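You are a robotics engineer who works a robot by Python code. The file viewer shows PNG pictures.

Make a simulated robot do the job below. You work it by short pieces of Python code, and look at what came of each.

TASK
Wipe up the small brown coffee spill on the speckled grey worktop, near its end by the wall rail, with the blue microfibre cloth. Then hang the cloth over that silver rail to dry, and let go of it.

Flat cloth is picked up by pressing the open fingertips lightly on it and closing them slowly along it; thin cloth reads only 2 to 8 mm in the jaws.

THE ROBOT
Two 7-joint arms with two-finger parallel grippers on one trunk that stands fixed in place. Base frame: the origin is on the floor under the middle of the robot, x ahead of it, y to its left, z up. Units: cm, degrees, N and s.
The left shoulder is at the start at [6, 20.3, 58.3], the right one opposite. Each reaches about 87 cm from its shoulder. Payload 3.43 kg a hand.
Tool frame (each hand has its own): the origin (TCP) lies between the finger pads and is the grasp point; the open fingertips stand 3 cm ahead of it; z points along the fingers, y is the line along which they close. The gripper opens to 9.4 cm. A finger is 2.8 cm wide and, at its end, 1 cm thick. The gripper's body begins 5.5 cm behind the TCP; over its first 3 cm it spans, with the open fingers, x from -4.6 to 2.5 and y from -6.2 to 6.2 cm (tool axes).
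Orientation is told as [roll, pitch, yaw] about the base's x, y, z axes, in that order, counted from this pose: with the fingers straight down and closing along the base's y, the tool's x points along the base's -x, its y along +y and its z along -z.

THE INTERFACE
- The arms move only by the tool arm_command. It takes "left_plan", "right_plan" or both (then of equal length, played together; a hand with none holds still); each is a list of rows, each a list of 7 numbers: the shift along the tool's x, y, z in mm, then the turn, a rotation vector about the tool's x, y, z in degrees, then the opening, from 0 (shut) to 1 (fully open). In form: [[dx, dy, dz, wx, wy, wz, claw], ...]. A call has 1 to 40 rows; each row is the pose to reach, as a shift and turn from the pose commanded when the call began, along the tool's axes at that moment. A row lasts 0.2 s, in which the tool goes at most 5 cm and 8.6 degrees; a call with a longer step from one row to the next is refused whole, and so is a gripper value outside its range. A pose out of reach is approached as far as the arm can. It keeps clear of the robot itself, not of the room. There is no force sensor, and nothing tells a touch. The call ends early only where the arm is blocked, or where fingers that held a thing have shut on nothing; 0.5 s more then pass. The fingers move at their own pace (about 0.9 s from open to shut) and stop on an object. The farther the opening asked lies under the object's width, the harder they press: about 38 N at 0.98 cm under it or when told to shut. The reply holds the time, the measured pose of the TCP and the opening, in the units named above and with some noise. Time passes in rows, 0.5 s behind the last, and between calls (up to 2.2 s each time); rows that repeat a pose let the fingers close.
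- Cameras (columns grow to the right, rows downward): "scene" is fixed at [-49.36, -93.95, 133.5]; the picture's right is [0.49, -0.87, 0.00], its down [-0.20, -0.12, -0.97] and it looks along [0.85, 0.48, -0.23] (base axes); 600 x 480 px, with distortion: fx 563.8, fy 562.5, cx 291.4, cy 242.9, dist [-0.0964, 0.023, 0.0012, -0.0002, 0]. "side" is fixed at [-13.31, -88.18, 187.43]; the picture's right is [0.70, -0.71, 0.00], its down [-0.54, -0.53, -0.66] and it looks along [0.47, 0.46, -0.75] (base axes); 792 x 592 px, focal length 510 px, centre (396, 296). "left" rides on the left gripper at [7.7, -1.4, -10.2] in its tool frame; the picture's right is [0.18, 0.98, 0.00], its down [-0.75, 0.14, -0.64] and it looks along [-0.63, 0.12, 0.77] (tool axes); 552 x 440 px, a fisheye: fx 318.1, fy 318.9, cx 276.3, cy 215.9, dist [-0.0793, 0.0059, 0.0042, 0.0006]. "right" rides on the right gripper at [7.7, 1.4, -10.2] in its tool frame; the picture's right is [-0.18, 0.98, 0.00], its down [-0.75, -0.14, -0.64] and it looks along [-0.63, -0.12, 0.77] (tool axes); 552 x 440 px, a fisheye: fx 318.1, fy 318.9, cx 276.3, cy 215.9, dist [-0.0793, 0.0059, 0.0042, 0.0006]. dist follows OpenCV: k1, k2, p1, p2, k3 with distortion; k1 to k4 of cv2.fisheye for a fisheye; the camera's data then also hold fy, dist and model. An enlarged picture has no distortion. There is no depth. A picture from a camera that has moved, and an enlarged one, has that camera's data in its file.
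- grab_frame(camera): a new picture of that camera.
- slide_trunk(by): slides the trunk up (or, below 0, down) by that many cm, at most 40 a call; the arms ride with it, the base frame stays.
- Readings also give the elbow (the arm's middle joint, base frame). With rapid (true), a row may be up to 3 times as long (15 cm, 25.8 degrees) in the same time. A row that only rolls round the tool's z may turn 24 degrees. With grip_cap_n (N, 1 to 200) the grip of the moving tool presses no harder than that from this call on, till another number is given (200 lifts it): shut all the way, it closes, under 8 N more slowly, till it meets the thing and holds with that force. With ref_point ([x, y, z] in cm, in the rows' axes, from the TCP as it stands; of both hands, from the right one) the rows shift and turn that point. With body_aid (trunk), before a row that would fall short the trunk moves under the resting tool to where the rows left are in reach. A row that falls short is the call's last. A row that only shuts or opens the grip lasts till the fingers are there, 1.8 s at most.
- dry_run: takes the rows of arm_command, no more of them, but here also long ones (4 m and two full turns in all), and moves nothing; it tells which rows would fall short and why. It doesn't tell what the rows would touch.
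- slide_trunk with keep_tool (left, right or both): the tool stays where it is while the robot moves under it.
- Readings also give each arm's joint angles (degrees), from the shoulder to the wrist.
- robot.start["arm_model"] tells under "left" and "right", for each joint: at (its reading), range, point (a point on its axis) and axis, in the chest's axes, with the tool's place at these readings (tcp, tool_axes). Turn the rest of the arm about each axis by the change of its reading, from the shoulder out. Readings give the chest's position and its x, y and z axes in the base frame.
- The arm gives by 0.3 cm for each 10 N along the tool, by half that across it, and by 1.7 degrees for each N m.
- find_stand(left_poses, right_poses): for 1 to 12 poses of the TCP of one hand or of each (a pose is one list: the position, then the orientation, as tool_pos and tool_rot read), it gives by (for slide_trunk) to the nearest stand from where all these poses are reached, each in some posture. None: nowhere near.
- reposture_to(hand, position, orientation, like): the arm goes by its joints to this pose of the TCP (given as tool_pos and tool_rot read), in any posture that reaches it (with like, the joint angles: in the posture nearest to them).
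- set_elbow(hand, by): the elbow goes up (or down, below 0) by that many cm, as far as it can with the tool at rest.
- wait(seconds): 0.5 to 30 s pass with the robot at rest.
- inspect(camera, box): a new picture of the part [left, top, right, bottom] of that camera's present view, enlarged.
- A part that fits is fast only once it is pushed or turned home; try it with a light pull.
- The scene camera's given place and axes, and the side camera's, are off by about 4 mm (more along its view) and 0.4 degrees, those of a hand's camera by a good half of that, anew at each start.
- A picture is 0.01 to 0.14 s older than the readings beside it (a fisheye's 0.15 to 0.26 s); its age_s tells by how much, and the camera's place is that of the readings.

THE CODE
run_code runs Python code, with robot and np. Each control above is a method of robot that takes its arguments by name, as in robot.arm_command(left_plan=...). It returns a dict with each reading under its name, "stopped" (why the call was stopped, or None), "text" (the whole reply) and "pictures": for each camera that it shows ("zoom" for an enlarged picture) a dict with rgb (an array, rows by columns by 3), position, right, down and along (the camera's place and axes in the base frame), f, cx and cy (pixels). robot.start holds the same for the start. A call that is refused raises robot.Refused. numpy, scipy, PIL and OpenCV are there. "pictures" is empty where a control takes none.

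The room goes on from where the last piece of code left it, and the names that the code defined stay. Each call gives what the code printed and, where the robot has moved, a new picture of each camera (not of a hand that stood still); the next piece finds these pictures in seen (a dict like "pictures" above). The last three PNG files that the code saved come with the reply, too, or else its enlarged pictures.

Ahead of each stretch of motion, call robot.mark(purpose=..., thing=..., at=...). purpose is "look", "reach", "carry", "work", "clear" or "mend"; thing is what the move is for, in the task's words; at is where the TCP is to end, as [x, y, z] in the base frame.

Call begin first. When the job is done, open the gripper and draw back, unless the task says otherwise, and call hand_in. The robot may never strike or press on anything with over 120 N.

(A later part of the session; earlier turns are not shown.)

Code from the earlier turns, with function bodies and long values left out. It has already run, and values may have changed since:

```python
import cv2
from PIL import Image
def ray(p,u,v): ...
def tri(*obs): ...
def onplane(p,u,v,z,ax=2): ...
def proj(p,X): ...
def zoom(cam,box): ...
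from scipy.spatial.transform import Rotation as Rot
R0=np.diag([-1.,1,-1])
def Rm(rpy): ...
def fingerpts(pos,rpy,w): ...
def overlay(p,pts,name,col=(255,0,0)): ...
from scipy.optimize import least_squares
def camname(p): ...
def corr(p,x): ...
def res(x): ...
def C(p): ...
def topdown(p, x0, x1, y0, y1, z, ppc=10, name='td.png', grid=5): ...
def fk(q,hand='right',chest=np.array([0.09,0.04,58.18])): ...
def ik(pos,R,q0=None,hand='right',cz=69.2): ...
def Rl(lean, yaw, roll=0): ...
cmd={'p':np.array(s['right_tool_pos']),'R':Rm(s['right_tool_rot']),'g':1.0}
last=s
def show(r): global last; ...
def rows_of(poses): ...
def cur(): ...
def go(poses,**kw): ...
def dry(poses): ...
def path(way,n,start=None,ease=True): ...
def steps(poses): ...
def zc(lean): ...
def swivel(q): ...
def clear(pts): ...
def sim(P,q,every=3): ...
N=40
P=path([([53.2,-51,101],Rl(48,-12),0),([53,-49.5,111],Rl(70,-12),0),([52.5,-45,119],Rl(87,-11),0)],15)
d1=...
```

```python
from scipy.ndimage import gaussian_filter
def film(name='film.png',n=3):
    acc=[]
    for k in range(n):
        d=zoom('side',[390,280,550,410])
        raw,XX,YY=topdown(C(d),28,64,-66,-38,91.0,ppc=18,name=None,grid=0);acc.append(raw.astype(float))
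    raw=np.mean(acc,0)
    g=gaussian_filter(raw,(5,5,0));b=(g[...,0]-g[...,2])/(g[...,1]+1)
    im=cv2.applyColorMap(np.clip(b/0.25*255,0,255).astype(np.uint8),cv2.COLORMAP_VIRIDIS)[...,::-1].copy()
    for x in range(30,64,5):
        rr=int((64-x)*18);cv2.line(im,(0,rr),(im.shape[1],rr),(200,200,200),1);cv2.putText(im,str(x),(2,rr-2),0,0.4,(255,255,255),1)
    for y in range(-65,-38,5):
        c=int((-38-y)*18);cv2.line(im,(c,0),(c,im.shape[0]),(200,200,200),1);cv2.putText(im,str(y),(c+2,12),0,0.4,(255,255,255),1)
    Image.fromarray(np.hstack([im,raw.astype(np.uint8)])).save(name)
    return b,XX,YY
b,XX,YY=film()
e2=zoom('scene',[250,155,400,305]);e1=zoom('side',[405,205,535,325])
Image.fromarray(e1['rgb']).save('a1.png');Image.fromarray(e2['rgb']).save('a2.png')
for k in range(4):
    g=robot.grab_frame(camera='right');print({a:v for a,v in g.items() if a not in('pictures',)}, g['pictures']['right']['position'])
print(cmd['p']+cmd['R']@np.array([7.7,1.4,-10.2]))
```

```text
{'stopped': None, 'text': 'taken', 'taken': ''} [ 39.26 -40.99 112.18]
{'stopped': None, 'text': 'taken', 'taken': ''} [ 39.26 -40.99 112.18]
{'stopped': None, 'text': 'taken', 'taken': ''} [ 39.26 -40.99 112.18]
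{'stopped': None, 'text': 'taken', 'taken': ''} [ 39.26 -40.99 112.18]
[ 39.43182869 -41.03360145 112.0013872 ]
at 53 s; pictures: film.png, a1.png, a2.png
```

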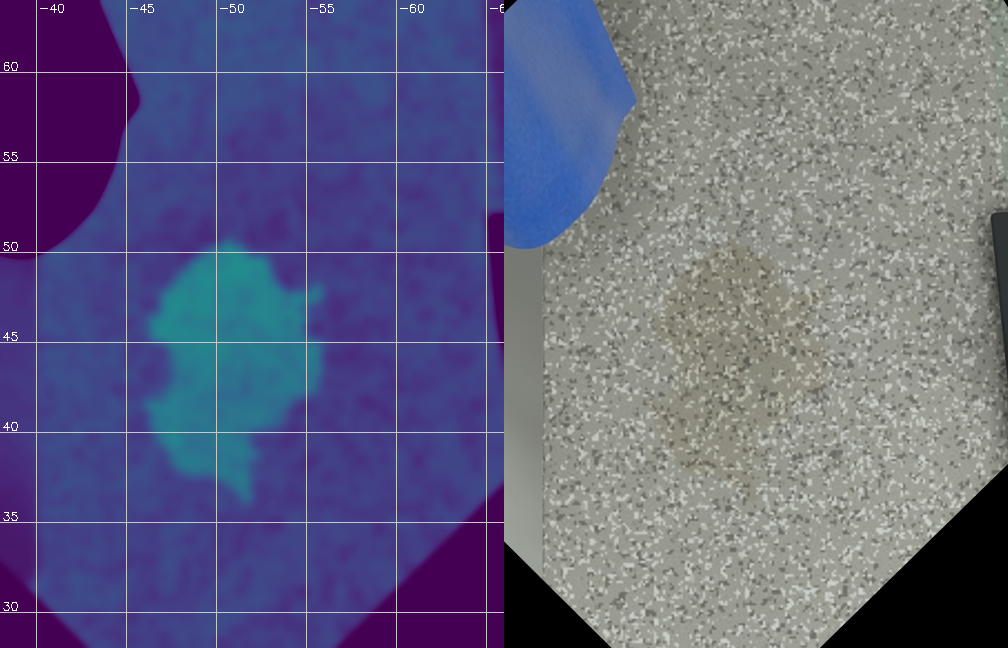

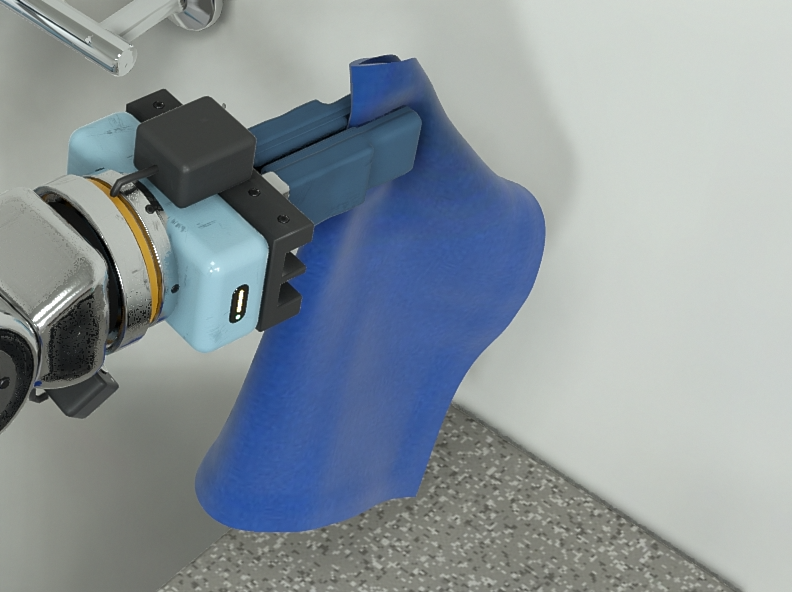

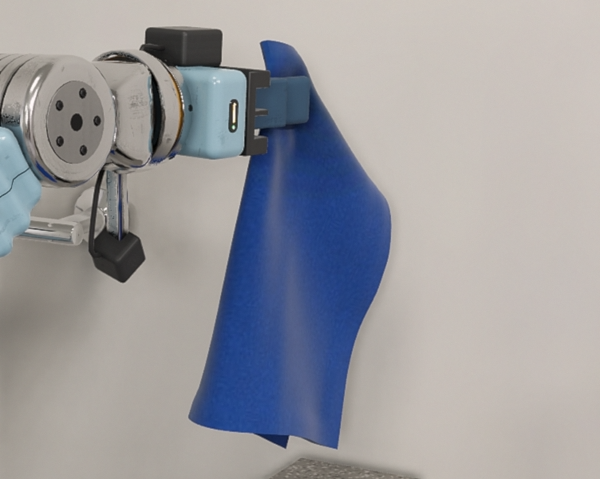

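```python
E1,E2=C(e1),C(e2)
print('bottom corner',tri((E1,417,497),(E2,337,448)))
print('fold bottom',tri((E1,197,490),(E2,189,419)),tri((E1,215,520),(E2,189,419)))
print('bulge',tri((E1,540,205),(E2,389,208)),tri((E1,543,260),(E2,390,245)))
print('top',tri((E1,350,64),(E2,262,42)),tri((E1,415,59),(E2,291,45)))
# bottom edge: match along epipolar lines
edge2=np.array([(189,419),(200,425),(225,430),(255,433),(285,435),(305,438),(322,444),(337,448)],float)
edge1=np.array([(196,480),(200,503),(215,520),(245,530),(290,530),(330,522),(370,506),(395,498),(417,497)],float)
def dens(a,n=200):
    t=np.linspace(0,len(a)-1,n);return np.stack([np.interp(t,range(len(a)),a[:,k]) for k in(0,1)],1)
for p2 in edge2:
    best=min((tri((E1,*p1),(E2,*p2)) for p1 in dens(edge1)),key=lambda t:t[1][0]);print(p2,best)
h=robot.grab_frame(camera='right')['pictures']['right']
for uv in[(333,43),(303,38)]:
    o,d=ray(h,*uv);print([ (o+d*t).round(1) for t in(16,18,20,22)])
Image.fromarray(h['rgb']).save('a1.png')
hz=zoom('right',[170,0,370,200]);Image.fromarray(np.clip((hz['rgb']/255.)**0.6*255,0,255).astype(np.uint8)).save('a2.png')
```

```text
bottom corner (array([ 54.86, -47.52,  95.72]), [0.08, 0.08])
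fold bottom (array([ 45.32, -41.62,  99.44]), [0.13, 0.13]) (array([ 44.05, -43.03,  99.91]), [0.75, 0.75])
bulge (array([ 60.59, -48.01, 111.11]), [0.27, 0.27]) (array([ 60.07, -48.68, 108.69]), [0.02, 0.02])
top (array([ 50.52, -43.69, 122.82]), [0.03, 0.03]) (array([ 52.88, -44.83, 122.44]), [0.23, 0.23])
[189. 419.] (array([ 45.91, -41.17,  99.23]), [0.02, 0.02])
[200. 425.] (array([ 44.9 , -42.5 ,  99.33]), [0.0, 0.0])
[225. 430.] (array([ 45.03, -44.21,  99.24]), [0.0, 0.0])
[255. 433.] (array([ 46.45, -45.58,  98.86]), [0.01, 0.01])
[285. 435.] (array([ 48.64, -46.59,  98.27]), [0.01, 0.01])
[305. 438.] (array([ 50.93, -46.91,  97.46]), [0.01, 0.01])
[322. 444.] (array([ 53.3 , -47.05,  96.38]), [0.0, 0.0])
[337. 448.] (array([ 54.71, -47.5 ,  95.77]), [0.0, 0.0])
[array([ 55.1, -41.7, 114. ]), array([ 57.1, -41.7, 114.2]), array([ 59.1, -41.8, 114.5]), array([ 61.1, -41.9, 114.7])]
[array([ 55.1, -43.1, 113.6]), array([ 57. , -43.3, 113.8]), array([ 59. , -43.6, 113.9]), array([ 61. , -43.9, 114.1])]
at 53 s; pictures: a1.png, a2.png
```

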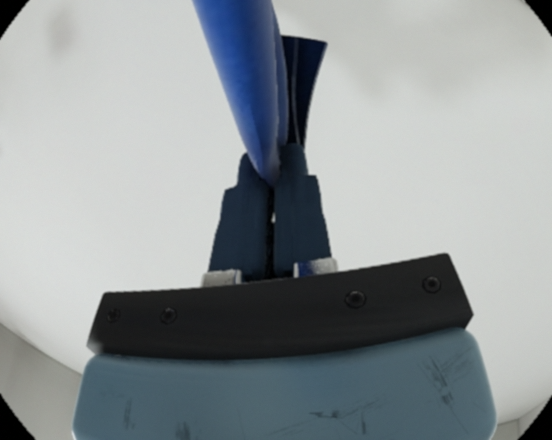

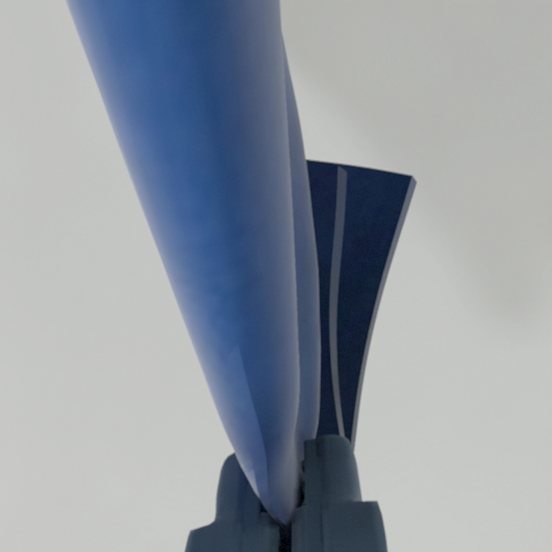

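```python
tip,R,g=cur()
tip=tip+np.array([-0.12,-0.03,0.3]);R=Rot.from_rotvec(np.radians([0.05,-0.2,0.15])).as_matrix()@R
cmd.update(p=tip-3*R[:,2],R=R)
P=path([([52.4,-45.6,114.8],Rl(84,-11),0),([52.2,-51.5,110.5],Rl(76,-11),0),([51.8,-57,102],Rl(60,-11),0)],14)
steps(P);dry(P);sim(P,last['right_joint angles'],3)
robot.mark(purpose='carry',thing='blue microfibre cloth',at=[49.5,-51,95])
r=go(P)
d2=zoom('scene',[270,240,420,370]);d1=zoom('side',[410,265,560,395])
```

```text
max step 2.01 2.89 14
every row is in reach
2 [ 52.4 -45.4 115.5] e 0.0 [-36. -13. -29.  72. -36.  34.   6.] elbow [  3.4 -35.7 100. ] sw 54 clear [8.1, 10.1, 10.1]
5 [ 52.3 -49.1 112.1] e 0.0 [-40. -13. -40.  70. -27.  38.  -4.] elbow [  3.9 -36.4  99.7] sw 53 clear [7.5, 9.5, 9.5]
8 [ 52.1 -53.3 108.5] e 0.0 [-48. -10. -56.  64. -14.  45. -16.] elbow [  5.7 -36.4  99.8] sw 48 clear [7.5, 9.6, 9.6]
11 [ 51.9 -56.2 103.8] e 0.0 [-47.   0. -77.  60.  12.  53. -32.] elbow [  9.3 -33.6 101. ] sw 26 clear [10.0, 12.0, 12.0]
13 [ 51.8 -57.  102. ] e 0.0 [-38.   4. -77.  59.  22.  56. -38.] elbow [ 10.9 -32.6 101.2] sw 17 clear [10.9, 12.8, 12.7]
t 56.4 stopped None pos [49.38, -56.38, 103.48] rot [0.0, -59.9, -11.3] w 0.73 q [-73.9, -6.4, -93.1, 59.4, -5.6, 54.3, -23.4] elbow [8.3, -36.74, 99.56] trunk [-24.8, 0.2]
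  tip [ 51.93 -56.89 101.98] cmd tip [ 51.8 -57.  102. ] rot err [ 0.02  0.1  -0.3 ]
at 57 s; pictures: scene, right, side, 076_zoom.png, 077_zoom.png
```

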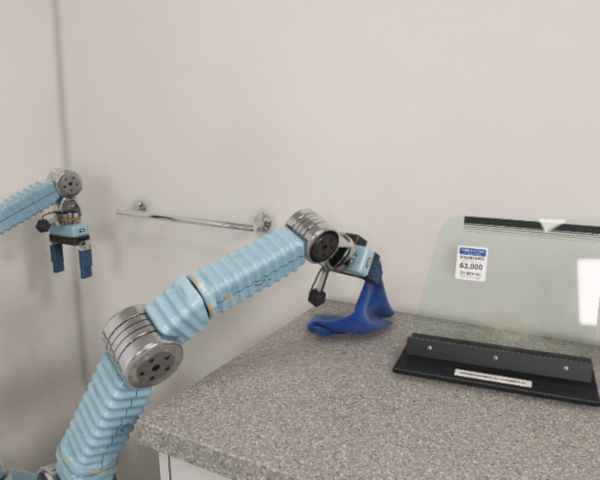

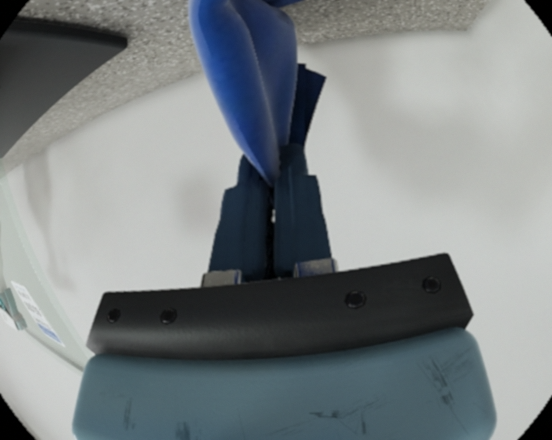

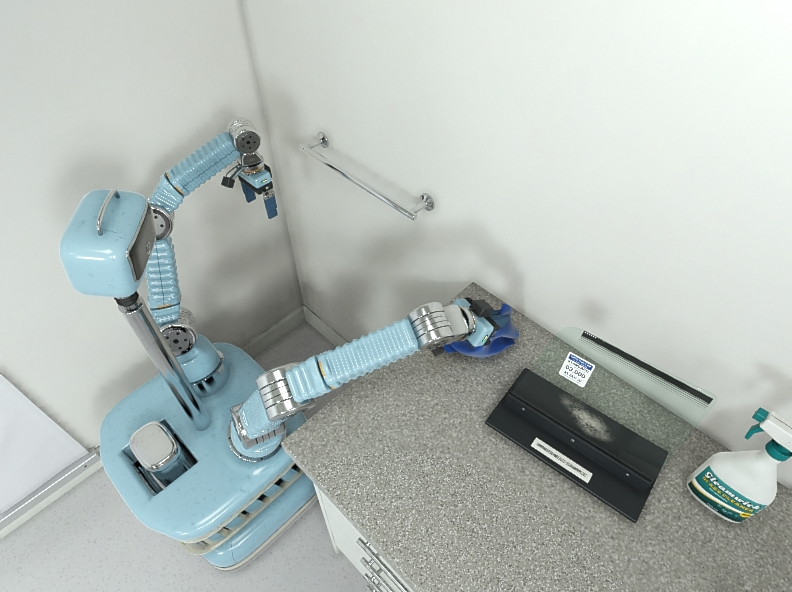

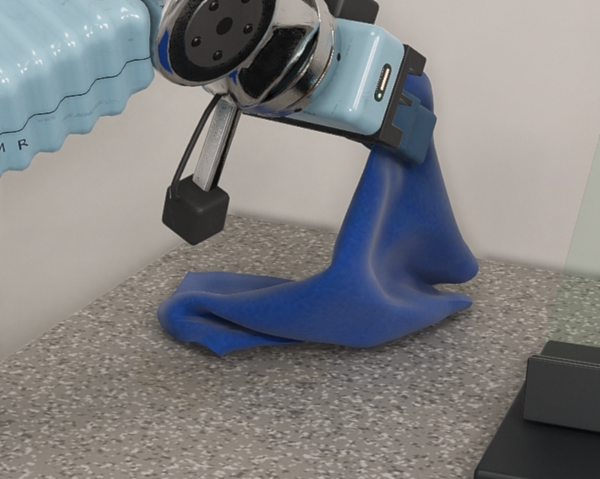

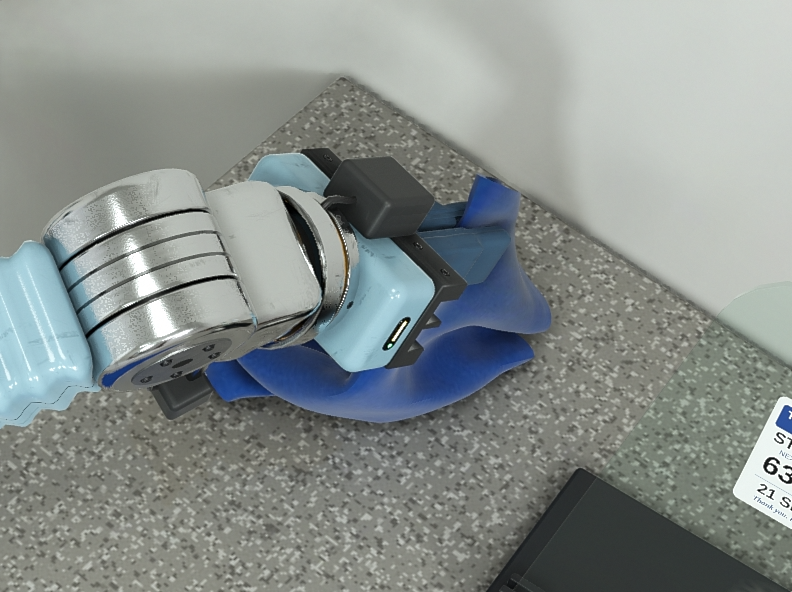

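```python
D1,D2=C(d1),C(d2)
print(tri((D1,224,399),(D2,221,355)),tri((D1,533,355),(D2,471,301)),tri((D1,550,325),(D2,478,271)),tri((D1,385,420),(D2,365,343)))
for uv,z in[((189,272),91.4),((221,355),91.2),((160,318),92.3),((295,281),91.5),((300,341),91.1),((365,347),91.2),((440,325),91.2),((330,272),95)]: print(uv,onplane(D2,*uv,z))
print(swivel(last['right_joint angles']),clear(fk(last['right_joint angles'],'right',np.array([0.09,0.04,69.2]))[2]))
P=path([([51.5,-53.5,99],Rl(45,-11),0),([51,-51,94.5],Rl(32,-11),0)],10)
q=sim(P,last['right_joint angles'],2)
W=[(np.array([x,y,92.5]),Rl(l,-11),0) for x,y,l in[(50,-56,30),(48,-46,28),(46,-56,26),(44,-46,24),(42,-56,22),(40,-46,20),(38,-54,18),(36,-48,17)]]
sim(W,q,1)
```

```text
(array([ 42.85, -50.13,  91.27]), [0.14, 0.14]) (array([ 55.58, -59.62,  91.76]), [0.04, 0.04]) (array([ 56.72, -59.56,  93.15]), [0.03, 0.03]) (array([ 47.21, -56.67,  91.66]), [0.03, 0.03])
(189, 272) [ 52.83 -43.36  91.4 ]
(221, 355) [ 43.01 -50.21  91.2 ]
(160, 318) [ 43.61 -46.25  92.3 ]
(295, 281) [ 54.27 -49.47  91.5 ]
(300, 341) [ 47.04 -52.97  91.1 ]
(365, 347) [ 47.75 -56.43  91.2 ]
(440, 325) [ 52.67 -58.84  91.2 ]
(330, 272) [ 47.87 -54.25  95.  ]
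38.73476972802332 [7.4, 9.4, 9.4]
1 [ 51.8 -56.1 101.5] e 0.0 [-84.  -8. -98.  57. -12.  59. -20.] elbow [  9.  -37.2  99.2] sw 42 clear [6.8, 8.8, 8.8]
3 [ 51.6 -54.5 100.1] e 0.0 [ -97.  -10. -104.   54.  -22.   68.  -13.] elbow [ 10.3 -37.8  98.7] sw 48 clear [6.0, 8.0, 8.0]
5 [ 51.4 -53.   98.3] e 0.0 [-107.  -13. -108.   52.  -30.   76.   -9.] elbow [ 11.9 -38.4  98.1] sw 52 clear [5.4, 7.3, 7.3]
7 [ 51.2 -51.6  95.9] e 0.0 [-114.  -15. -111.   51.  -35.   83.   -6.] elbow [ 13.2 -38.7  97.6] sw 54 clear [5.0, 6.8, 6.8]
9 [ 51.  -51.   94.5] e 0.0 [-117.  -15. -112.   52.  -37.   86.   -5.] elbow [ 13.7 -38.8  97.3] sw 54 clear [4.7, 6.5, 6.5]
0 [ 50.  -56.   92.5] e 0.0 [-117.  -20. -114.   45.  -39.   89.  -11.] elbow [ 15.1 -40.8  95.5] sw 58 clear [2.4, 4.5, 4.5]
1 [ 48.  -46.   92.5] e 0.0 [-109.   -1. -121.   68.  -17.   79.   -8.] elbow [  9.7 -33.1 101.1] sw 31 clear [10.4, 12.4, 12.4]
2 [ 46.  -56.   92.5] e 0.0 [-114.  -14. -124.   48.  -27.   90.  -16.] elbow [ 12.9 -39.   97.4] sw 46 clear [4.7, 6.6, 6.6]
3 [ 44.  -46.   92.5] e 0.0 [-113.    5. -133.   70.  -10.   82.  -14.] elbow [  8.3 -30.6 102.1] sw 24 clear [12.6, 14.7, 14.7]
4 [ 42.  -56.   92.5] e 0.0 [-114.   -8. -135.   51.  -18.   93.  -22.] elbow [ 11.3 -37.1  98.9] sw 36 clear [6.7, 8.5, 8.5]
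5 [ 40.  -46.   92.5] e 0.0 [-115.    9. -141.   72.   -6.   86.  -19.] elbow [  7.  -28.8 102.7] sw 20 clear [14.0, 16.4, 16.3]
6 [ 38.  -54.   92.5] e 0.0 [-113.   -0. -143.   58.  -10.   94.  -26.] elbow [  9.2 -33.9 100.8] sw 27 clear [9.8, 11.8, 11.8]
7 [ 36.  -48.   92.5] e 0.0 [-112.   11. -146.   72.   -3.   90.  -26.] elbow [  6.5 -27.9 103. ] sw 17 clear [14.7, 17.2, 16.8]
at 57 s; pictures: none, as the robot has not moved
```

```python
def at_swivel(q,sw):
    tip,R,g=cur();pos=tip-3*R[:,2];q=np.array(q,float);ch=np.array([0.09,0.04,69.2])
    for a in np.linspace(swivel(q),sw,10):
        q0=q.copy()
        def r_(q):
            p,Rq,_=fk(q,'right',ch)
            return np.r_[p-pos,np.degrees(Rot.from_matrix(Rq@R.T).as_rotvec())*0.5,(swivel(q)-a)*0.2,(q-q0)*0.002]
        q=least_squares(r_,q).x
    return q
for sw in(25,10,0):
    q=at_swivel(last['right_joint angles'],sw);print('sw',sw,q.round(),fk(q,'right',np.array([0.09,0.04,69.2]))[2][3].round(2))
    q=sim(P,q,5);sim(W,q,1)
```

```text
sw 25 [-153.   -1. -184.   59.   12.   55.  -33.] [  9.81 -34.1  100.68]
4 [ 51.5 -53.7  99.3] e 0.0 [-126.   -6. -143.   53.  -11.   70.  -18.] elbow [ 11.6 -35.6  99.7] sw 35 clear [8.1, 9.9, 9.9]
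9 [ 51.  -51.   94.5] e 0.0 [-128.  -11. -134.   52.  -26.   83.   -9.] elbow [ 13.7 -36.9  98.5] sw 43 clear [6.7, 8.2, 8.2]
0 [ 50.  -56.   92.5] e 0.0 [-126.  -16. -135.   45.  -26.   86.  -15.] elbow [ 15.2 -39.1  96.7] sw 45 clear [4.3, 5.9, 5.9]
1 [ 48.  -46.   92.5] e 0.0 [-124.   -1. -136.   68.  -17.   78.   -8.] elbow [  9.7 -33.  101.1] sw 31 clear [10.6, 12.5, 12.5]
2 [ 46.  -56.   92.5] e 0.0 [-123.  -12. -139.   48.  -20.   89.  -19.] elbow [ 13.2 -38.   98. ] sw 39 clear [5.7, 7.4, 7.4]
3 [ 44.  -46.   92.5] e 0.0 [-123.    4. -141.   70.  -12.   82.  -13.] elbow [  8.1 -31.1 102. ] sw 26 clear [12.2, 14.3, 14.3]
4 [ 42.  -56.   92.5] e 0.0 [-120.   -7. -144.   51.  -15.   92.  -23.] elbow [ 11.5 -36.7  99.1] sw 33 clear [7.1, 8.9, 8.9]
5 [ 40.  -46.   92.5] e 0.0 [-121.    8. -145.   72.   -8.   87.  -17.] elbow [  6.7 -29.4 102.6] sw 22 clear [13.6, 15.9, 15.8]
6 [ 38.  -54.   92.5] e 0.0 [-116.   -0. -146.   58.  -10.   94.  -26.] elbow [  9.2 -33.9 100.8] sw 26 clear [9.8, 11.8, 11.8]
7 [ 36.  -48.   92.5] e 0.0 [-112.   11. -146.   72.   -3.   90.  -26.] elbow [  6.5 -27.9 103. ] sw 17 clear [14.7, 17.2, 16.8]
sw 10 [-222.   -8. -267.   59.   29.   58.  -41.] [ 11.92 -31.47 101.39]
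4 [ 51.5 -53.7  99.3] e 0.0 [-126.   -6. -143.   53.  -11.   70.  -18.] elbow [ 11.6 -35.6  99.7] sw 35 clear [8.1, 9.9, 9.9]
9 [ 51.  -51.   94.5] e 0.0 [-128.  -11. -134.   52.  -26.   83.   -9.] elbow [ 13.7 -36.9  98.5] sw 43 clear [6.7, 8.2, 8.2]
0 [ 50.  -56.   92.5] e 0.0 [-126.  -16. -135.   45.  -26.   86.  -15.] elbow [ 15.2 -39.1  96.7] sw 45 clear [4.3, 5.9, 5.9]
1 [ 48.  -46.   92.5] e 0.0 [-124.   -1. -136.   68.  -17.   78.   -8.] elbow [  9.7 -33.  101.1] sw 31 clear [10.6, 12.5, 12.5]
2 [ 46.  -56.   92.5] e 0.0 [-123.  -12. -139.   48.  -20.   89.  -19.] elbow [ 13.2 -38.   98. ] sw 39 clear [5.7, 7.4, 7.4]
3 [ 44.  -46.   92.5] e 0.0 [-123.    4. -141.   70.  -12.   82.  -13.] elbow [  8.1 -31.1 102. ] sw 26 clear [12.2, 14.3, 14.3]
4 [ 42.  -56.   92.5] e 0.0 [-120.   -7. -144.   51.  -15.   92.  -23.] elbow [ 11.5 -36.7  99.1] sw 33 clear [7.1, 8.9, 8.9]
5 [ 40.  -46.   92.5] e 0.0 [-121.    8. -145.   72.   -8.   87.  -17.] elbow [  6.7 -29.4 102.6] sw 22 clear [13.6, 15.9, 15.8]
6 [ 38.  -54.   92.5] e 0.0 [-116.   -0. -146.   58.  -10.   94.  -26.] elbow [  9.2 -33.9 100.8] sw 26 clear [9.8, 11.8, 11.8]
7 [ 36.  -48.   92.5] e 0.0 [-112.   11. -146.   72.   -3.   90.  -26.] elbow [  6.5 -27.9 103. ] sw 17 clear [14.7, 17.2, 16.8]
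sw 0 [-222.  -12. -275.   59.   41.   60.  -46.] [ 13.62 -29.95 101.53]
4 [ 51.5 -53.7  99.3] e 0.0 [-126.   -6. -143.   53.  -11.   70.  -18.] elbow [ 11.6 -35.6  99.7] sw 35 clear [8.1, 9.9, 9.9]
9 [ 51.  -51.   94.5] e 0.0 [-128.  -11. -134.   52.  -26.   83.   -9.] elbow [ 13.7 -36.9  98.5] sw 43 clear [6.7, 8.2, 8.2]
0 [ 50.  -56.   92.5] e 0.0 [-126.  -16. -135.   45.  -26.   86.  -15.] elbow [ 15.2 -39.1  96.7] sw 45 clear [4.3, 5.9, 5.9]
1 [ 48.  -46.   92.5] e 0.0 [-124.   -1. -136.   68.  -17.   78.   -8.] elbow [  9.7 -33.  101.1] sw 31 clear [10.6, 12.5, 12.5]
2 [ 46.  -56.   92.5] e 0.0 [-123.  -12. -139.   48.  -20.   89.  -19.] elbow [ 13.2 -38.   98. ] sw 39 clear [5.7, 7.4, 7.4]
3 [ 44.  -46.   92.5] e 0.0 [-123.    4. -141.   70.  -12.   82.  -13.] elbow [  8.1 -31.1 102. ] sw 26 clear [12.2, 14.3, 14.3]
4 [ 42.  -56.   92.5] e 0.0 [-120.   -7. -144.   51.  -15.   92.  -23.] elbow [ 11.5 -36.7  99.1] sw 33 clear [7.1, 8.9, 8.9]
5 [ 40.  -46.   92.5] e 0.0 [-121.    8. -145.   72.   -8.   87.  -17.] elbow [  6.7 -29.4 102.6] sw 22 clear [13.6, 15.9, 15.8]
6 [ 38.  -54.   92.5] e 0.0 [-116.   -0. -146.   58.  -10.   94.  -26.] elbow [  9.2 -33.9 100.8] sw 26 clear [9.8, 11.8, 11.8]
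7 [ 36.  -48.   92.5] e 0.0 [-112.   11. -146.   72.   -3.   90.  -26.] elbow [  6.5 -27.9 103. ] sw 17 clear [14.7, 17.2, 16.8]
at 57 s; pictures: none, as the robot has not moved
```

```python
CH=np.array([0.09,0.04,69.2])
q0=np.array(last['right_joint angles'])
tipT=np.array([51.2,-52.5,99.0]);RT=Rl(45,-11)
for like in([-25,8,-54,52,7,68,-22],[-12,14,-50,52,16,70,-28]):
    q1,e,pts=ik(tipT-3*RT[:,2],RT,like);print(q1.round(1),e,swivel(q1))
    for a in np.linspace(0,1,7):
        p,R,pts=fk(q0+(q1-q0)*a,'right',CH);print((p+3*R[:,2]).round(1),Rot.from_matrix(R@R0).as_euler('xyz',degrees=True).round(),'cam',(p+R@np.array([7.7,1.4,-10.2])).round(1),clear(pts))
    q=sim([(np.array([50.7,-51.7,93]),Rl(30,-11),0)]+W,q1,1)
```

```text
[-24.9   5.7 -54.7  55.3   4.5  69.4 -24.3] 0.00013442700188914323 19.4202024503728
[ 51.7 -56.8 102.2] [ -0. -60. -11.] cam [ 37.  -52.4 102.1] [7.4, 9.4, 9.4]
[ 50.8 -56.1 102.8] [ -1. -59. -11.] cam [ 36.1 -51.6 103.1] [8.4, 10.4, 10.4]
[ 50.3 -55.3 103. ] [ -2. -57. -10.] cam [ 35.7 -50.8 103.8] [9.3, 11.3, 11.3]
[ 50.2 -54.4 102.7] [ -2. -54. -10.] cam [ 35.6 -49.9 104.1] [10.1, 12.0, 12.0]
[ 50.4 -53.6 101.9] [ -2. -52. -10.] cam [ 35.8 -49.2 104.1] [10.6, 12.6, 12.6]
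[ 50.7 -53.  100.7] [ -1. -48. -10.] cam [ 36.3 -48.6 103.7] [11.0, 12.9, 12.9]
[ 51.2 -52.5  99. ] [  0. -45. -11.] cam [ 37.  -48.3 102.9] [11.1, 12.9, 12.9]
0 [ 50.7 -51.7  93. ] e 0.0 [-18.  13. -55.  53.   8.  81. -26.] elbow [ 16.4 -31.4 100.3] sw 7 clear [11.5, 12.9, 12.8]
1 [ 50.  -56.   92.5] e 0.0 [ -4.  18. -53.  45.  17.  85. -33.] elbow [ 18.6 -33.2  98.7] sw 0 clear [9.6, 10.5, 10.4]
2 [ 48.  -46.   92.5] e 0.0 [-22.   1. -36.  68. -16.  78.  -9.] elbow [  9.8 -32.7 101.3] sw 30 clear [10.8, 12.8, 12.8]
3 [ 46.  -56.   92.5] e 0.0 [  2.  11. -39.  48.   5.  87. -30.] elbow [ 15.5 -34.   99.5] sw 12 clear [9.2, 10.6, 10.6]
4 [ 44.  -46.   92.5] e 0.0 [-10.  -3. -21.  70. -18.  84.  -8.] elbow [  7.5 -33.1 101.3] sw 34 clear [10.5, 12.6, 12.6]
5 [ 42.  -56.   92.5] e 0.0 [  8.   7. -29.  51.  -2.  91. -29.] elbow [ 13.  -34.4 100. ] sw 18 clear [9.1, 10.8, 10.8]
6 [ 40.  -46.   92.5] e 0.0 [  0.  -7. -12.  72. -19.  89.  -9.] elbow [  5.5 -32.8 101.4] sw 35 clear [10.8, 12.9, 12.9]
7 [ 38.  -54.   92.5] e 0.0 [ 10.   0. -21.  59. -10.  94. -26.] elbow [  9.3 -33.8 100.9] sw 26 clear [9.9, 11.8, 11.8]
8 [ 36.  -48.   92.5] e 0.0 [  6.  -9. -12.  72. -18.  93. -15.] elbow [  4.  -32.6 101.5] sw 36 clear [11.0, 13.0, 13.0]
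[-20.    5.1 -48.3  55.3   2.7  69.4 -23.4] 0.0008230161478527899 21.09384375544947
[ 51.7 -56.8 102.2] [ -0. -60. -11.] cam [ 37.  -52.4 102.1] [7.4, 9.4, 9.4]
[ 50.8 -56.1 102.9] [ -1. -59. -11.] cam [ 36.1 -51.6 103.2] [8.4, 10.4, 10.4]
[ 50.3 -55.2 103.1] [ -2. -57. -10.] cam [ 35.6 -50.7 103.9] [9.3, 11.2, 11.2]
[ 50.2 -54.3 102.8] [ -2. -54. -10.] cam [ 35.6 -49.8 104.2] [10.0, 12.0, 12.0]
[ 50.4 -53.5 102. ] [ -2. -52. -10.] cam [ 35.8 -49.1 104.2] [10.5, 12.5, 12.5]
[ 50.7 -52.9 100.7] [ -1. -48. -10.] cam [ 36.3 -48.5 103.7] [10.8, 12.7, 12.7]
[ 51.2 -52.5  99. ] [  0. -45. -11.] cam [ 37.  -48.3 102.9] [10.9, 12.6, 12.6]
0 [ 50.7 -51.7  93. ] e 0.0 [-14.  12. -49.  53.   5.  80. -24.] elbow [ 16.1 -31.8 100.2] sw 10 clear [11.2, 12.5, 12.5]
1 [ 50.  -56.   92.5] e 0.0 [ -1.  17. -48.  45.  14.  84. -32.] elbow [ 18.3 -33.5  98.7] sw 3 clear [9.3, 10.2, 10.2]
2 [ 48.  -46.   92.5] e 0.0 [-19.   1. -32.  68. -16.  78.  -9.] elbow [  9.8 -32.7 101.3] sw 30 clear [10.8, 12.8, 12.8]
3 [ 46.  -56.   92.5] e 0.0 [  4.  11. -35.  48.   3.  87. -30.] elbow [ 15.3 -34.2  99.5] sw 13 clear [9.1, 10.4, 10.4]
4 [ 44.  -46.   92.5] e 0.0 [ -7.  -3. -19.  70. -18.  84.  -8.] elbow [  7.6 -33.  101.3] sw 33 clear [10.6, 12.6, 12.6]
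5 [ 42.  -56.   92.5] e 0.0 [ 10.   7. -26.  51.  -3.  91. -29.] elbow [ 12.9 -34.5 100. ] sw 19 clear [9.1, 10.7, 10.7]
6 [ 40.  -46.   92.5] e 0.0 [  3.  -7. -11.  72. -18.  88. -10.] elbow [  5.5 -32.7 101.5] sw 35 clear [10.9, 13.0, 13.0]
7 [ 38.  -54.   92.5] e 0.0 [ 11.   0. -19.  59. -10.  94. -26.] elbow [  9.2 -33.8 100.9] sw 26 clear [9.9, 11.8, 11.8]
8 [ 36.  -48.   92.5] e 0.0 [  8.  -9. -10.  72. -17.  92. -15.] elbow [  4.1 -32.4 101.5] sw 35 clear [11.1, 13.2, 13.2]
at 57 s; pictures: none, as the robot has not moved
```

```python
pT=tipT-3*RT[:,2]
r=robot.reposture_to(hand='right',position=[float(v) for v in pT],orientation=[0,-45,-11],like=[float(v) for v in q1])
cmd.update(p=pT,R=RT);show(r);print(r['text'][:300])
d2=zoom('scene',[270,250,420,370]);d1=zoom('side',[410,265,560,395])
```

```text
Traceback (most recent call last):
  File "code27", line 3, in <module>
    r=robot.reposture_to(hand='right',position=[float(v) for v in pT],orientation=[0,-45,-11],like=[float(v) for v in q1])
Refused: it found no way there; nothing moved
at 57 s; pictures: scene, side
```

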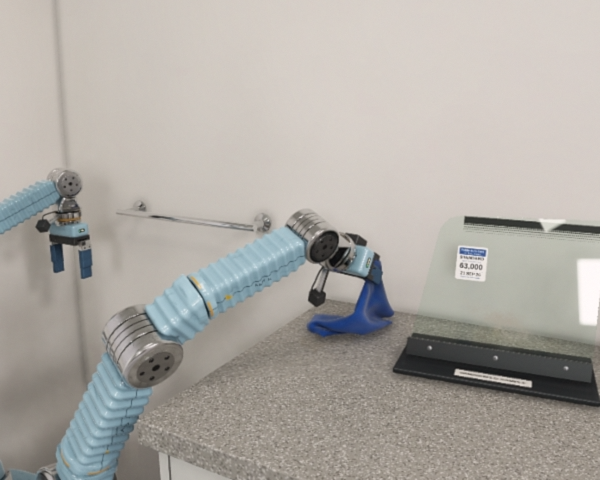

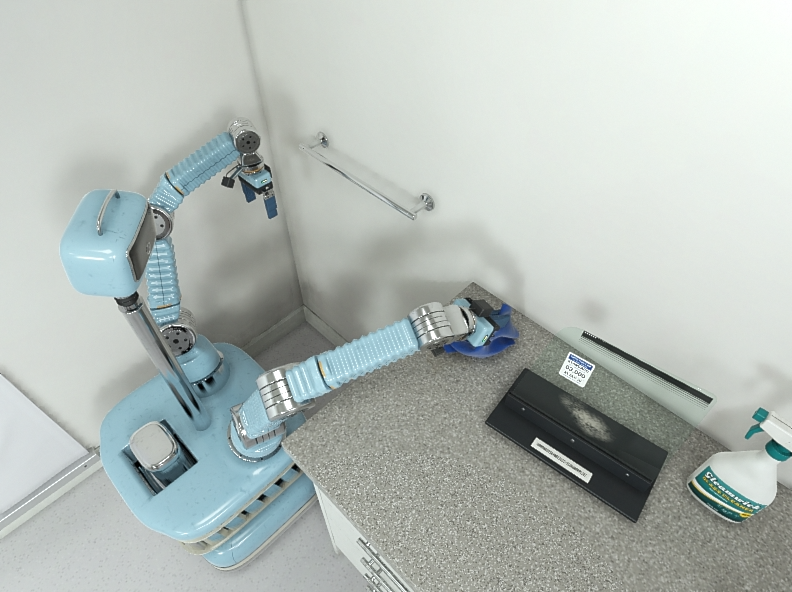

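```python
def simq(P,q):
    mn=[99,99]
    for tip,R,g in P:
        q,e,pts=ik(np.array(tip)-3*R[:,2],R,q);c=clear(pts);mn=[min(mn[0],c[0]),min(mn[1],c[1])]
    return q,mn
def selfm(q,sw):
    pos,R,_=fk(q,'right',CH);q=np.array(q,float)
    for a in np.linspace(swivel(q),sw,15):
        q0=q.copy()
        def r_(q):
            p,Rq,_=fk(q,'right',CH)
            return np.r_[p-pos,np.degrees(Rot.from_matrix(Rq@R.T).as_rotvec())*0.5,(swivel(q)-a)*0.2,(q-q0)*0.002]
        q=least_squares(r_,q).x
    return q
for way in [[([51.5,-54,100.5],Rl(50,-11),0)],[([51.2,-52.5,99],Rl(45,-11),0)],[([51.2,-52.5,99],Rl(45,-25),0)],[([51.2,-52.5,99],Rl(45,-35),0)],[([51.2,-52.5,99],Rl(45,-25),0),([50.7,-51.7,93.5],Rl(30,-30),0)]]:
    q,mn=simq(path(way,12),q0);print(way[-1][0],q.round(),round(swivel(q)),mn,fk(q,'right',CH)[2][3].round(1))
    q2=selfm(q,10);print('   ->',q2.round(),fk(q2,'right',CH)[2][3].round(1))
```

```text
[51.5, -54, 100.5] [ -95.   -9. -103.   55.  -20.   67.  -14.] 46 [6.6, 8.6] [ 10.  -37.3  99. ]
   -> [-217.   -9. -257.   55.   19.   67.  -32.] [ 13.1 -31.  101.3]
[51.2, -52.5, 99] [ -99.   -9. -105.   55.  -24.   72.  -11.] 47 [6.6, 8.5] [ 10.5 -37.3  99. ]
   -> [-218.  -10. -256.   55.   14.   70.  -29.] [ 13.3 -30.6 101.4]
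[51.2, -52.5, 99] [ -99.   -6. -104.   60.  -34.   69.    7.] 42 [7.2, 9.3] [ 10.2 -35.5 100. ]
   -> [-236.  -11. -268.   60.    1.   64.  -10.] [ 12.6 -28.8 102.1]
[51.2, -52.5, 99] [-58.  15. -93.  61.  -2.  63.   0.] 2 [7.3, 9.4] [ 13.8 -26.4 102.4]
   -> [-58.  11. -86.  61. -11.  63.   5.] [ 12.8 -28.1 102.2]
[50.7, -51.7, 93.5] [-120.  -16. -111.   55.  -49.   87.   17.] 55 [5.0, 6.6] [ 14.2 -38.5  97.4]
   -> [-205.  -13. -236.   55.   -7.   78.   -1.] [ 16.  -30.2 100.8]
at 57 s; pictures: none, as the robot has not moved
```

```python
for way in [[([51.5,-54.5,100.5],Rl(55,-30),0)],[([51.2,-53.5,99.5],Rl(52,-30),0)],[([51.0,-53,98.5],Rl(50,-30),0)],[([51.0,-53,98.5],Rl(50,-35),0)]]:
    q,mn=simq(path(way,12),q0);print(way[-1][0],q.round(),round(swivel(q)),mn,fk(q,'right',CH)[2][3].round(1))
    q2=selfm(q,5);print('   ->',q2.round(),fk(q2,'right',CH)[2][3].round(1))
    for qq in(q,q2):
        q3,mn=simq(path([([50.5,-52,93],Rl(30,-30),0)],10,start=way[-1]),qq);print('      press',q3.round(),mn)
        q3,mn=simq(path([(w[0],Rl(l,-30),0) for w,l in zip(W,[29,27,25,23,21,19,17,16])],60,start=([50.5,-52,93],Rl(30,-30),0)),q3);print('      wipe',q3.round(),mn)
```

```text
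[51.5, -54.5, 100.5] [ -69.   17. -111.   69.   13.   50.  -14.] -1 [7.3, 9.3] [ 12.3 -25.2 102.9]
   -> [ -73.   14. -110.   69.    5.   49.  -10.] [ 11.2 -26.5 102.8]
      press [-37.  22. -88.  57.  16.  77. -13.] [15.6, 17.0]
      wipe [ -69.   26. -129.   73.   18.   91.  -25.] [13.1, 13.9]
      press [-37.  20. -83.  57.  12.  77. -11.] [15.0, 16.5]
      wipe [ -71.   25. -129.   73.   15.   91.  -23.] [12.8, 13.7]
[51.2, -53.5, 99.5] [ -69.   18. -111.   69.   12.   53.  -13.] -2 [7.3, 9.4] [ 12.5 -24.8 102.9]
   -> [ -74.   14. -110.   69.    3.   52.   -8.] [ 11.2 -26.3 102.9]
      press [-37.  22. -88.  57.  16.  77. -13.] [15.5, 17.0]
      wipe [ -69.   26. -129.   73.   18.   91.  -25.] [13.1, 13.9]
      press [-37.  20. -83.  57.  11.  77. -11.] [15.0, 16.5]
      wipe [ -72.   25. -129.   73.   15.   91.  -23.] [12.8, 13.6]
[51.0, -53, 98.5] [ -69.   18. -111.   70.   12.   54.  -13.] -3 [7.4, 9.4] [ 12.6 -24.5 102.9]
   -> [ -74.   14. -110.   70.    2.   53.   -7.] [ 11.2 -26.2 102.9]
      press [-37.  22. -88.  57.  16.  77. -13.] [15.6, 17.0]
      wipe [ -69.   26. -129.   73.   18.   91.  -25.] [13.1, 13.9]
      press [-37.  20. -82.  57.  11.  77. -10.] [14.9, 16.4]
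      wipe [ -72.   25. -129.   73.   15.   91.  -23.] [12.7, 13.6]
[51.0, -53, 98.5] [-49.  -3. -56.  70. -41.  60.  22.] 36 [7.4, 9.4] [  8.4 -33.8 101. ]
   -> [105. -14.  72.  70.  -5.  53.   2.] [ 11.3 -25.9 102.9]
      press [-28.  13. -59.  57.  -6.  76.  -2.] [10.0, 12.0]
      wipe [-33. -12. -36.  73. -33.  97.  14.] [8.2, 10.2]
      press [128. -15.  90.  65.   3.  71.  -7.] [15.1, 17.2]
      wipe [101. -21.  50.  73.   8.  90. -18.] [12.3, 14.2]
at 57 s; pictures: none, as the robot has not moved
```

```python
P=path([([51.0,-53,98.3],Rl(50,-30),0)],8)
steps(P);dry(P)
r=go(P)
print(swivel(r['right_joint angles']),clear(fk(r['right_joint angles'],'right',CH)[2]))
d2=zoom('scene',[270,250,420,370]);d1=zoom('side',[410,265,560,395])
```

```text
max step 0.96 3.57 8
every row is in reach
t 58.5 stopped None pos [48.96, -51.85, 100.23] rot [0.0, -49.7, -30.1] w 0.72 q [-45.5, -4.7, -52.8, 70.5, -37.2, 59.6, 15.4] elbow [7.69, -34.39, 100.79] trunk [-24.8, 0.2]
  tip [ 50.94 -53.    98.29] cmd tip [ 51.  -53.   98.3] rot err [ 0.15  0.26 -0.1 ]
38.33348127904538 [9.4, 11.4, 11.4]
at 59 s; pictures: scene, right, side, 083_zoom.png, 084_zoom.png
```

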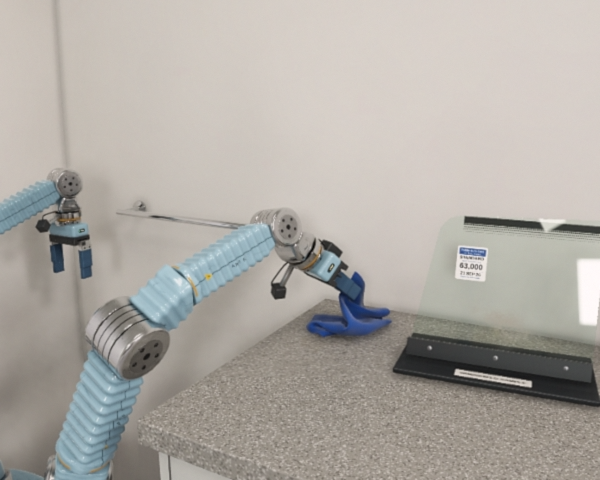

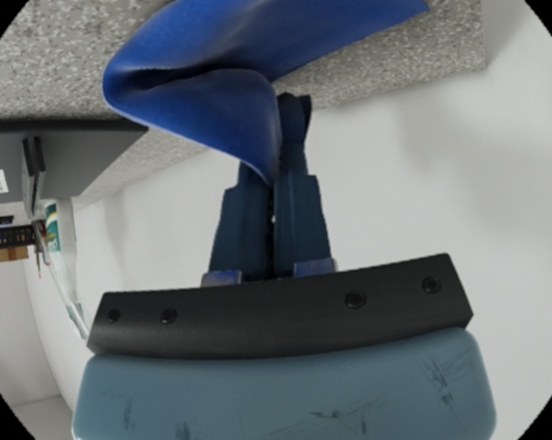

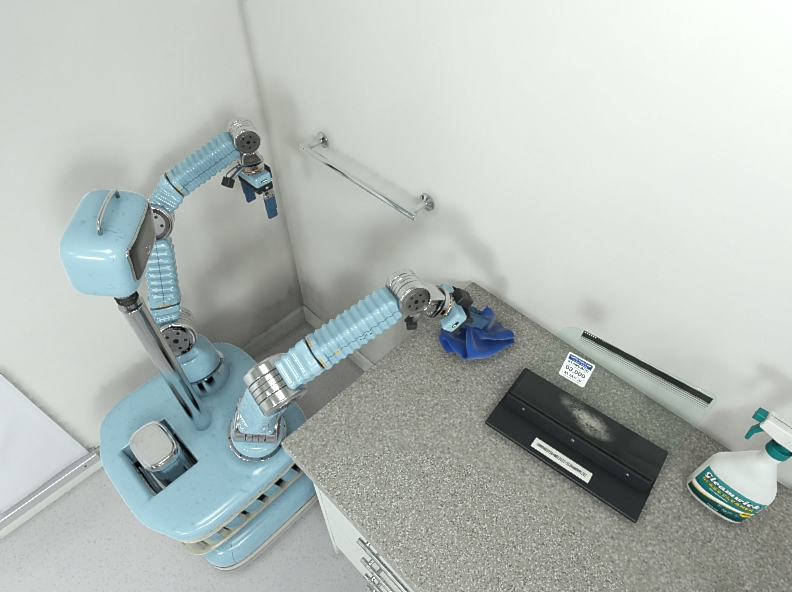

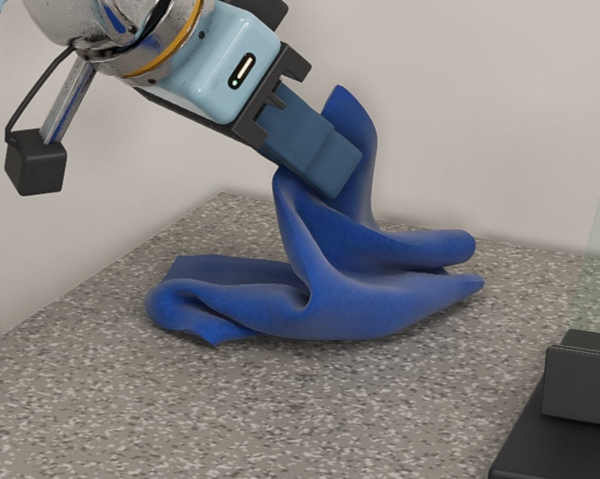

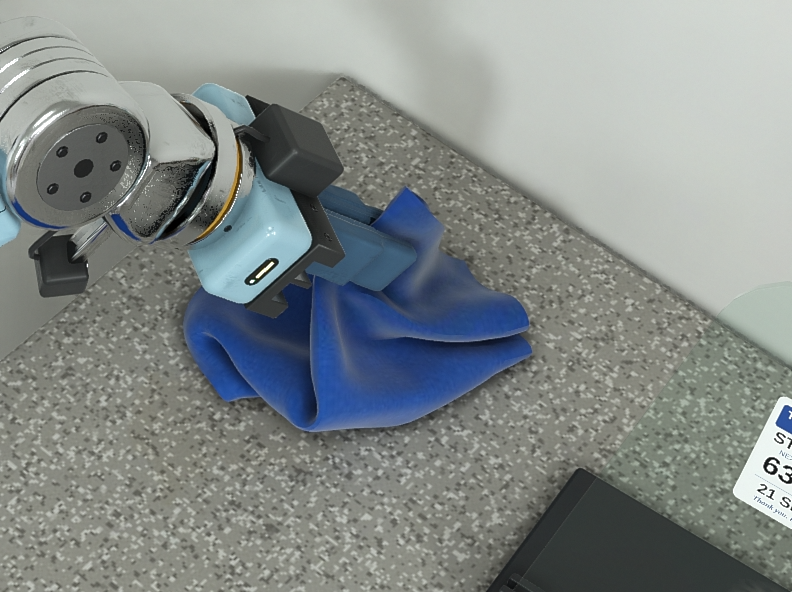

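```python
P=path([([50.6,-52.3,94.8],Rl(33,-30),0),([50.5,-52.2,93.0],Rl(28,-30),0)],9)
steps(P);dry(P);print(simq(P,last['right_joint angles']))
robot.mark(purpose='work',thing='coffee spill',at=[float(v) for v in P[-1][0]-3*P[-1][1][:,2]])
r=go(P)
print(swivel(r['right_joint angles']),clear(fk(r['right_joint angles'],'right',CH)[2]))
d2=zoom('scene',[280,270,410,370]);d1=zoom('side',[410,275,550,395])
```

```text
max step 0.86 3.14 9
every row is in reach
(array([-22.3700474 ,  14.92134938, -56.58450587,  52.54982175,
        -2.80365385,  80.22265729,  -3.86824559]), [9.8, 11.8])
t 60.7 stopped None pos [49.43, -51.44, 95.77] rot [-0.1, -28.0, -29.8] w 0.72 q [-23.7, 15.0, -58.2, 52.3, -2.4, 80.7, -4.0] elbow [17.18, -30.32, 100.42] trunk [-24.8, 0.2]
  tip [ 50.65 -52.14  93.12] cmd tip [ 50.5 -52.2  93. ] rot err [-0.08  0.04  0.15]
5.922954595786182 [12.6, 14.0, 13.8]
at 61 s; pictures: scene, right, side, 088_zoom.png, 089_zoom.png
```

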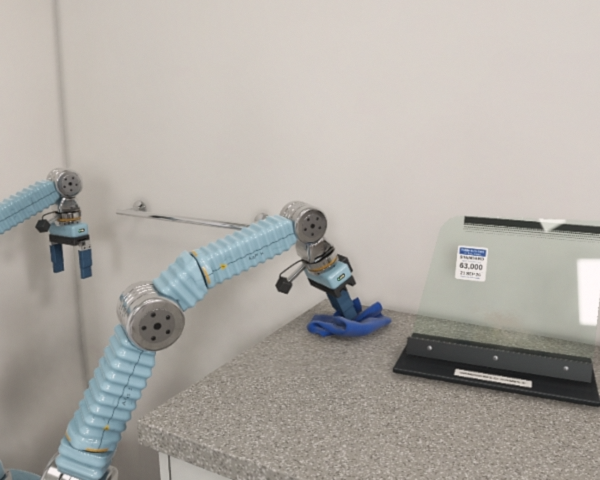

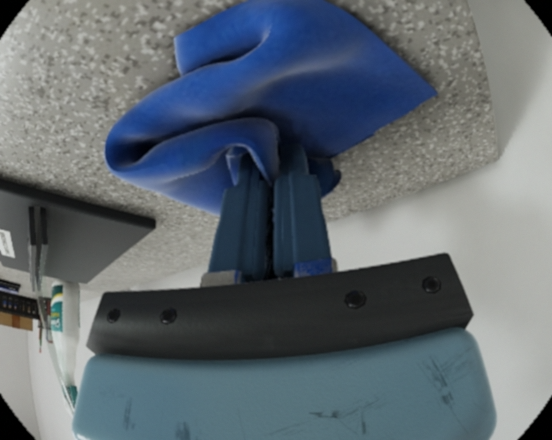

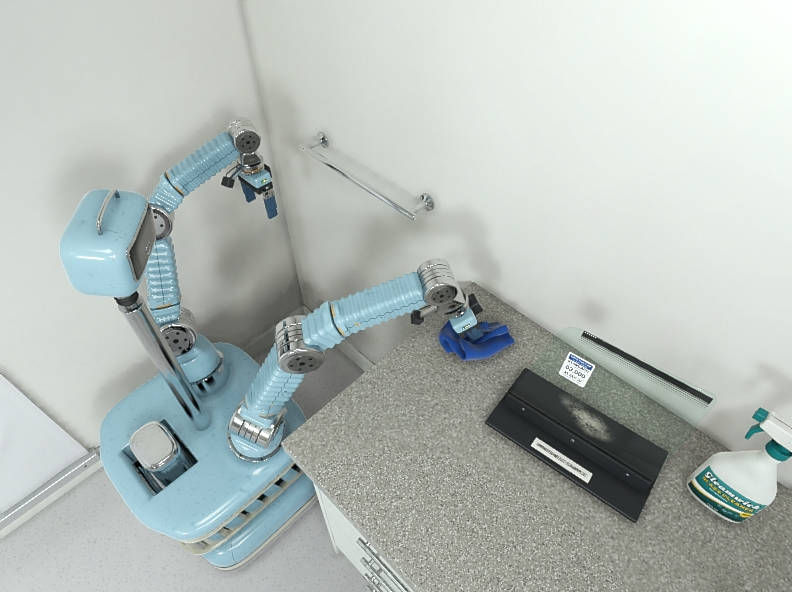

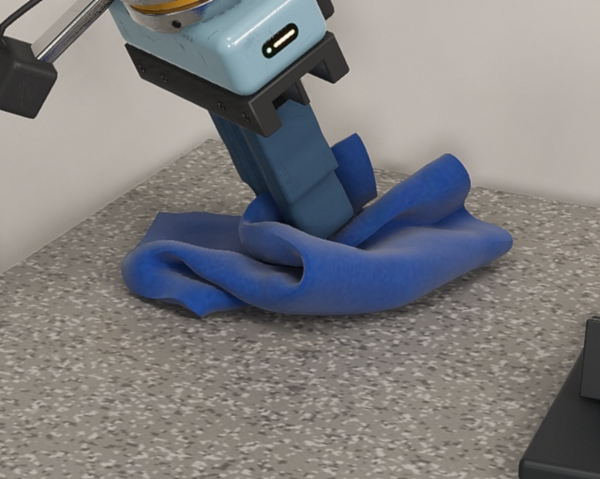

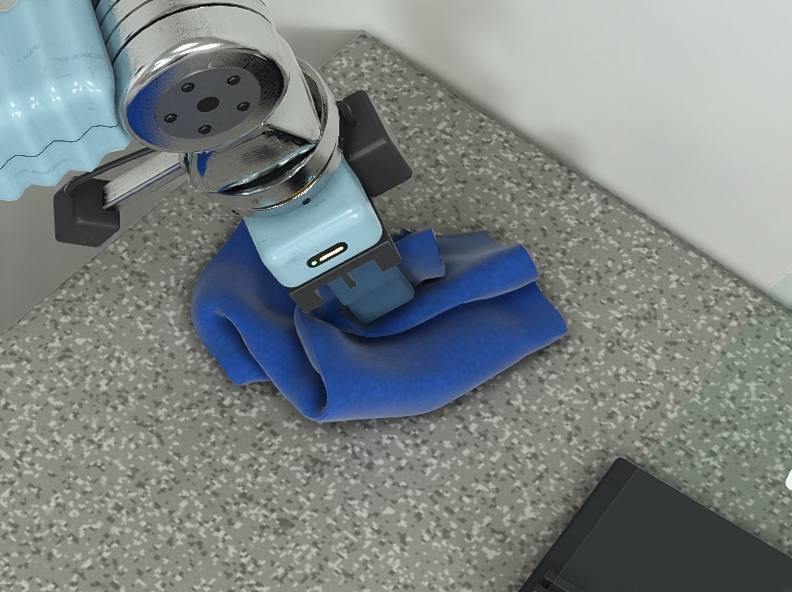

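```python
def stroke(i,z0):
    x=52.2-0.31*i
    amp=np.interp(x,[36,40,49,52],[4.0,5.4,5.4,3.8])
    y=-51.6+amp*np.sin(2*np.pi*i/10)
    l=np.interp(x,[36,50],[17,28])
    return (np.array([x,y,z0+1.3*(np.sin(np.radians(l))-np.sin(np.radians(28)))]),Rl(l,-30),0)
z0=92.55
P=[(np.array([50.7,-52.3,92.6]),Rl(28,-30),0),(np.array([51.7,-53.3,z0]),Rl(28,-30),0)]+[stroke(i,z0) for i in range(0,14)]
steps(P);dry(P);print(simq(P+[stroke(i,z0) for i in range(14,54)],last['right_joint angles']))
r=go(P)
print(swivel(r['right_joint angles']),clear(fk(r['right_joint angles'],'right',CH)[2]))
d2=zoom('scene',[270,270,400,370]);d1=zoom('side',[400,275,540,395])
```

```text
max step 3.18 0.24 16
every row is in reach
(array([-20.98400065, -11.79163276, -26.95242225,  75.30870287,
       -31.14273432,  94.27344471,  12.74538949]), [9.1, 11.0])
t 64.3 stopped None pos [47.07, -45.6, 95.53] rot [-0.4, -26.9, -30.1] w 0.72 q [-48.3, 4.2, -60.5, 66.5, -22.8, 80.2, 12.4] elbow [11.22, -30.73, 101.92] trunk [-24.8, 0.2]
  tip [ 48.23 -46.3   92.85] cmd tip [ 48.17 -46.46  92.52] rot err [-0.48 -0.11 -0.28]
24.789145234317033 [12.3, 14.3, 14.3]
at 64 s; pictures: scene, right, side, 093_zoom.png, 094_zoom.png
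```

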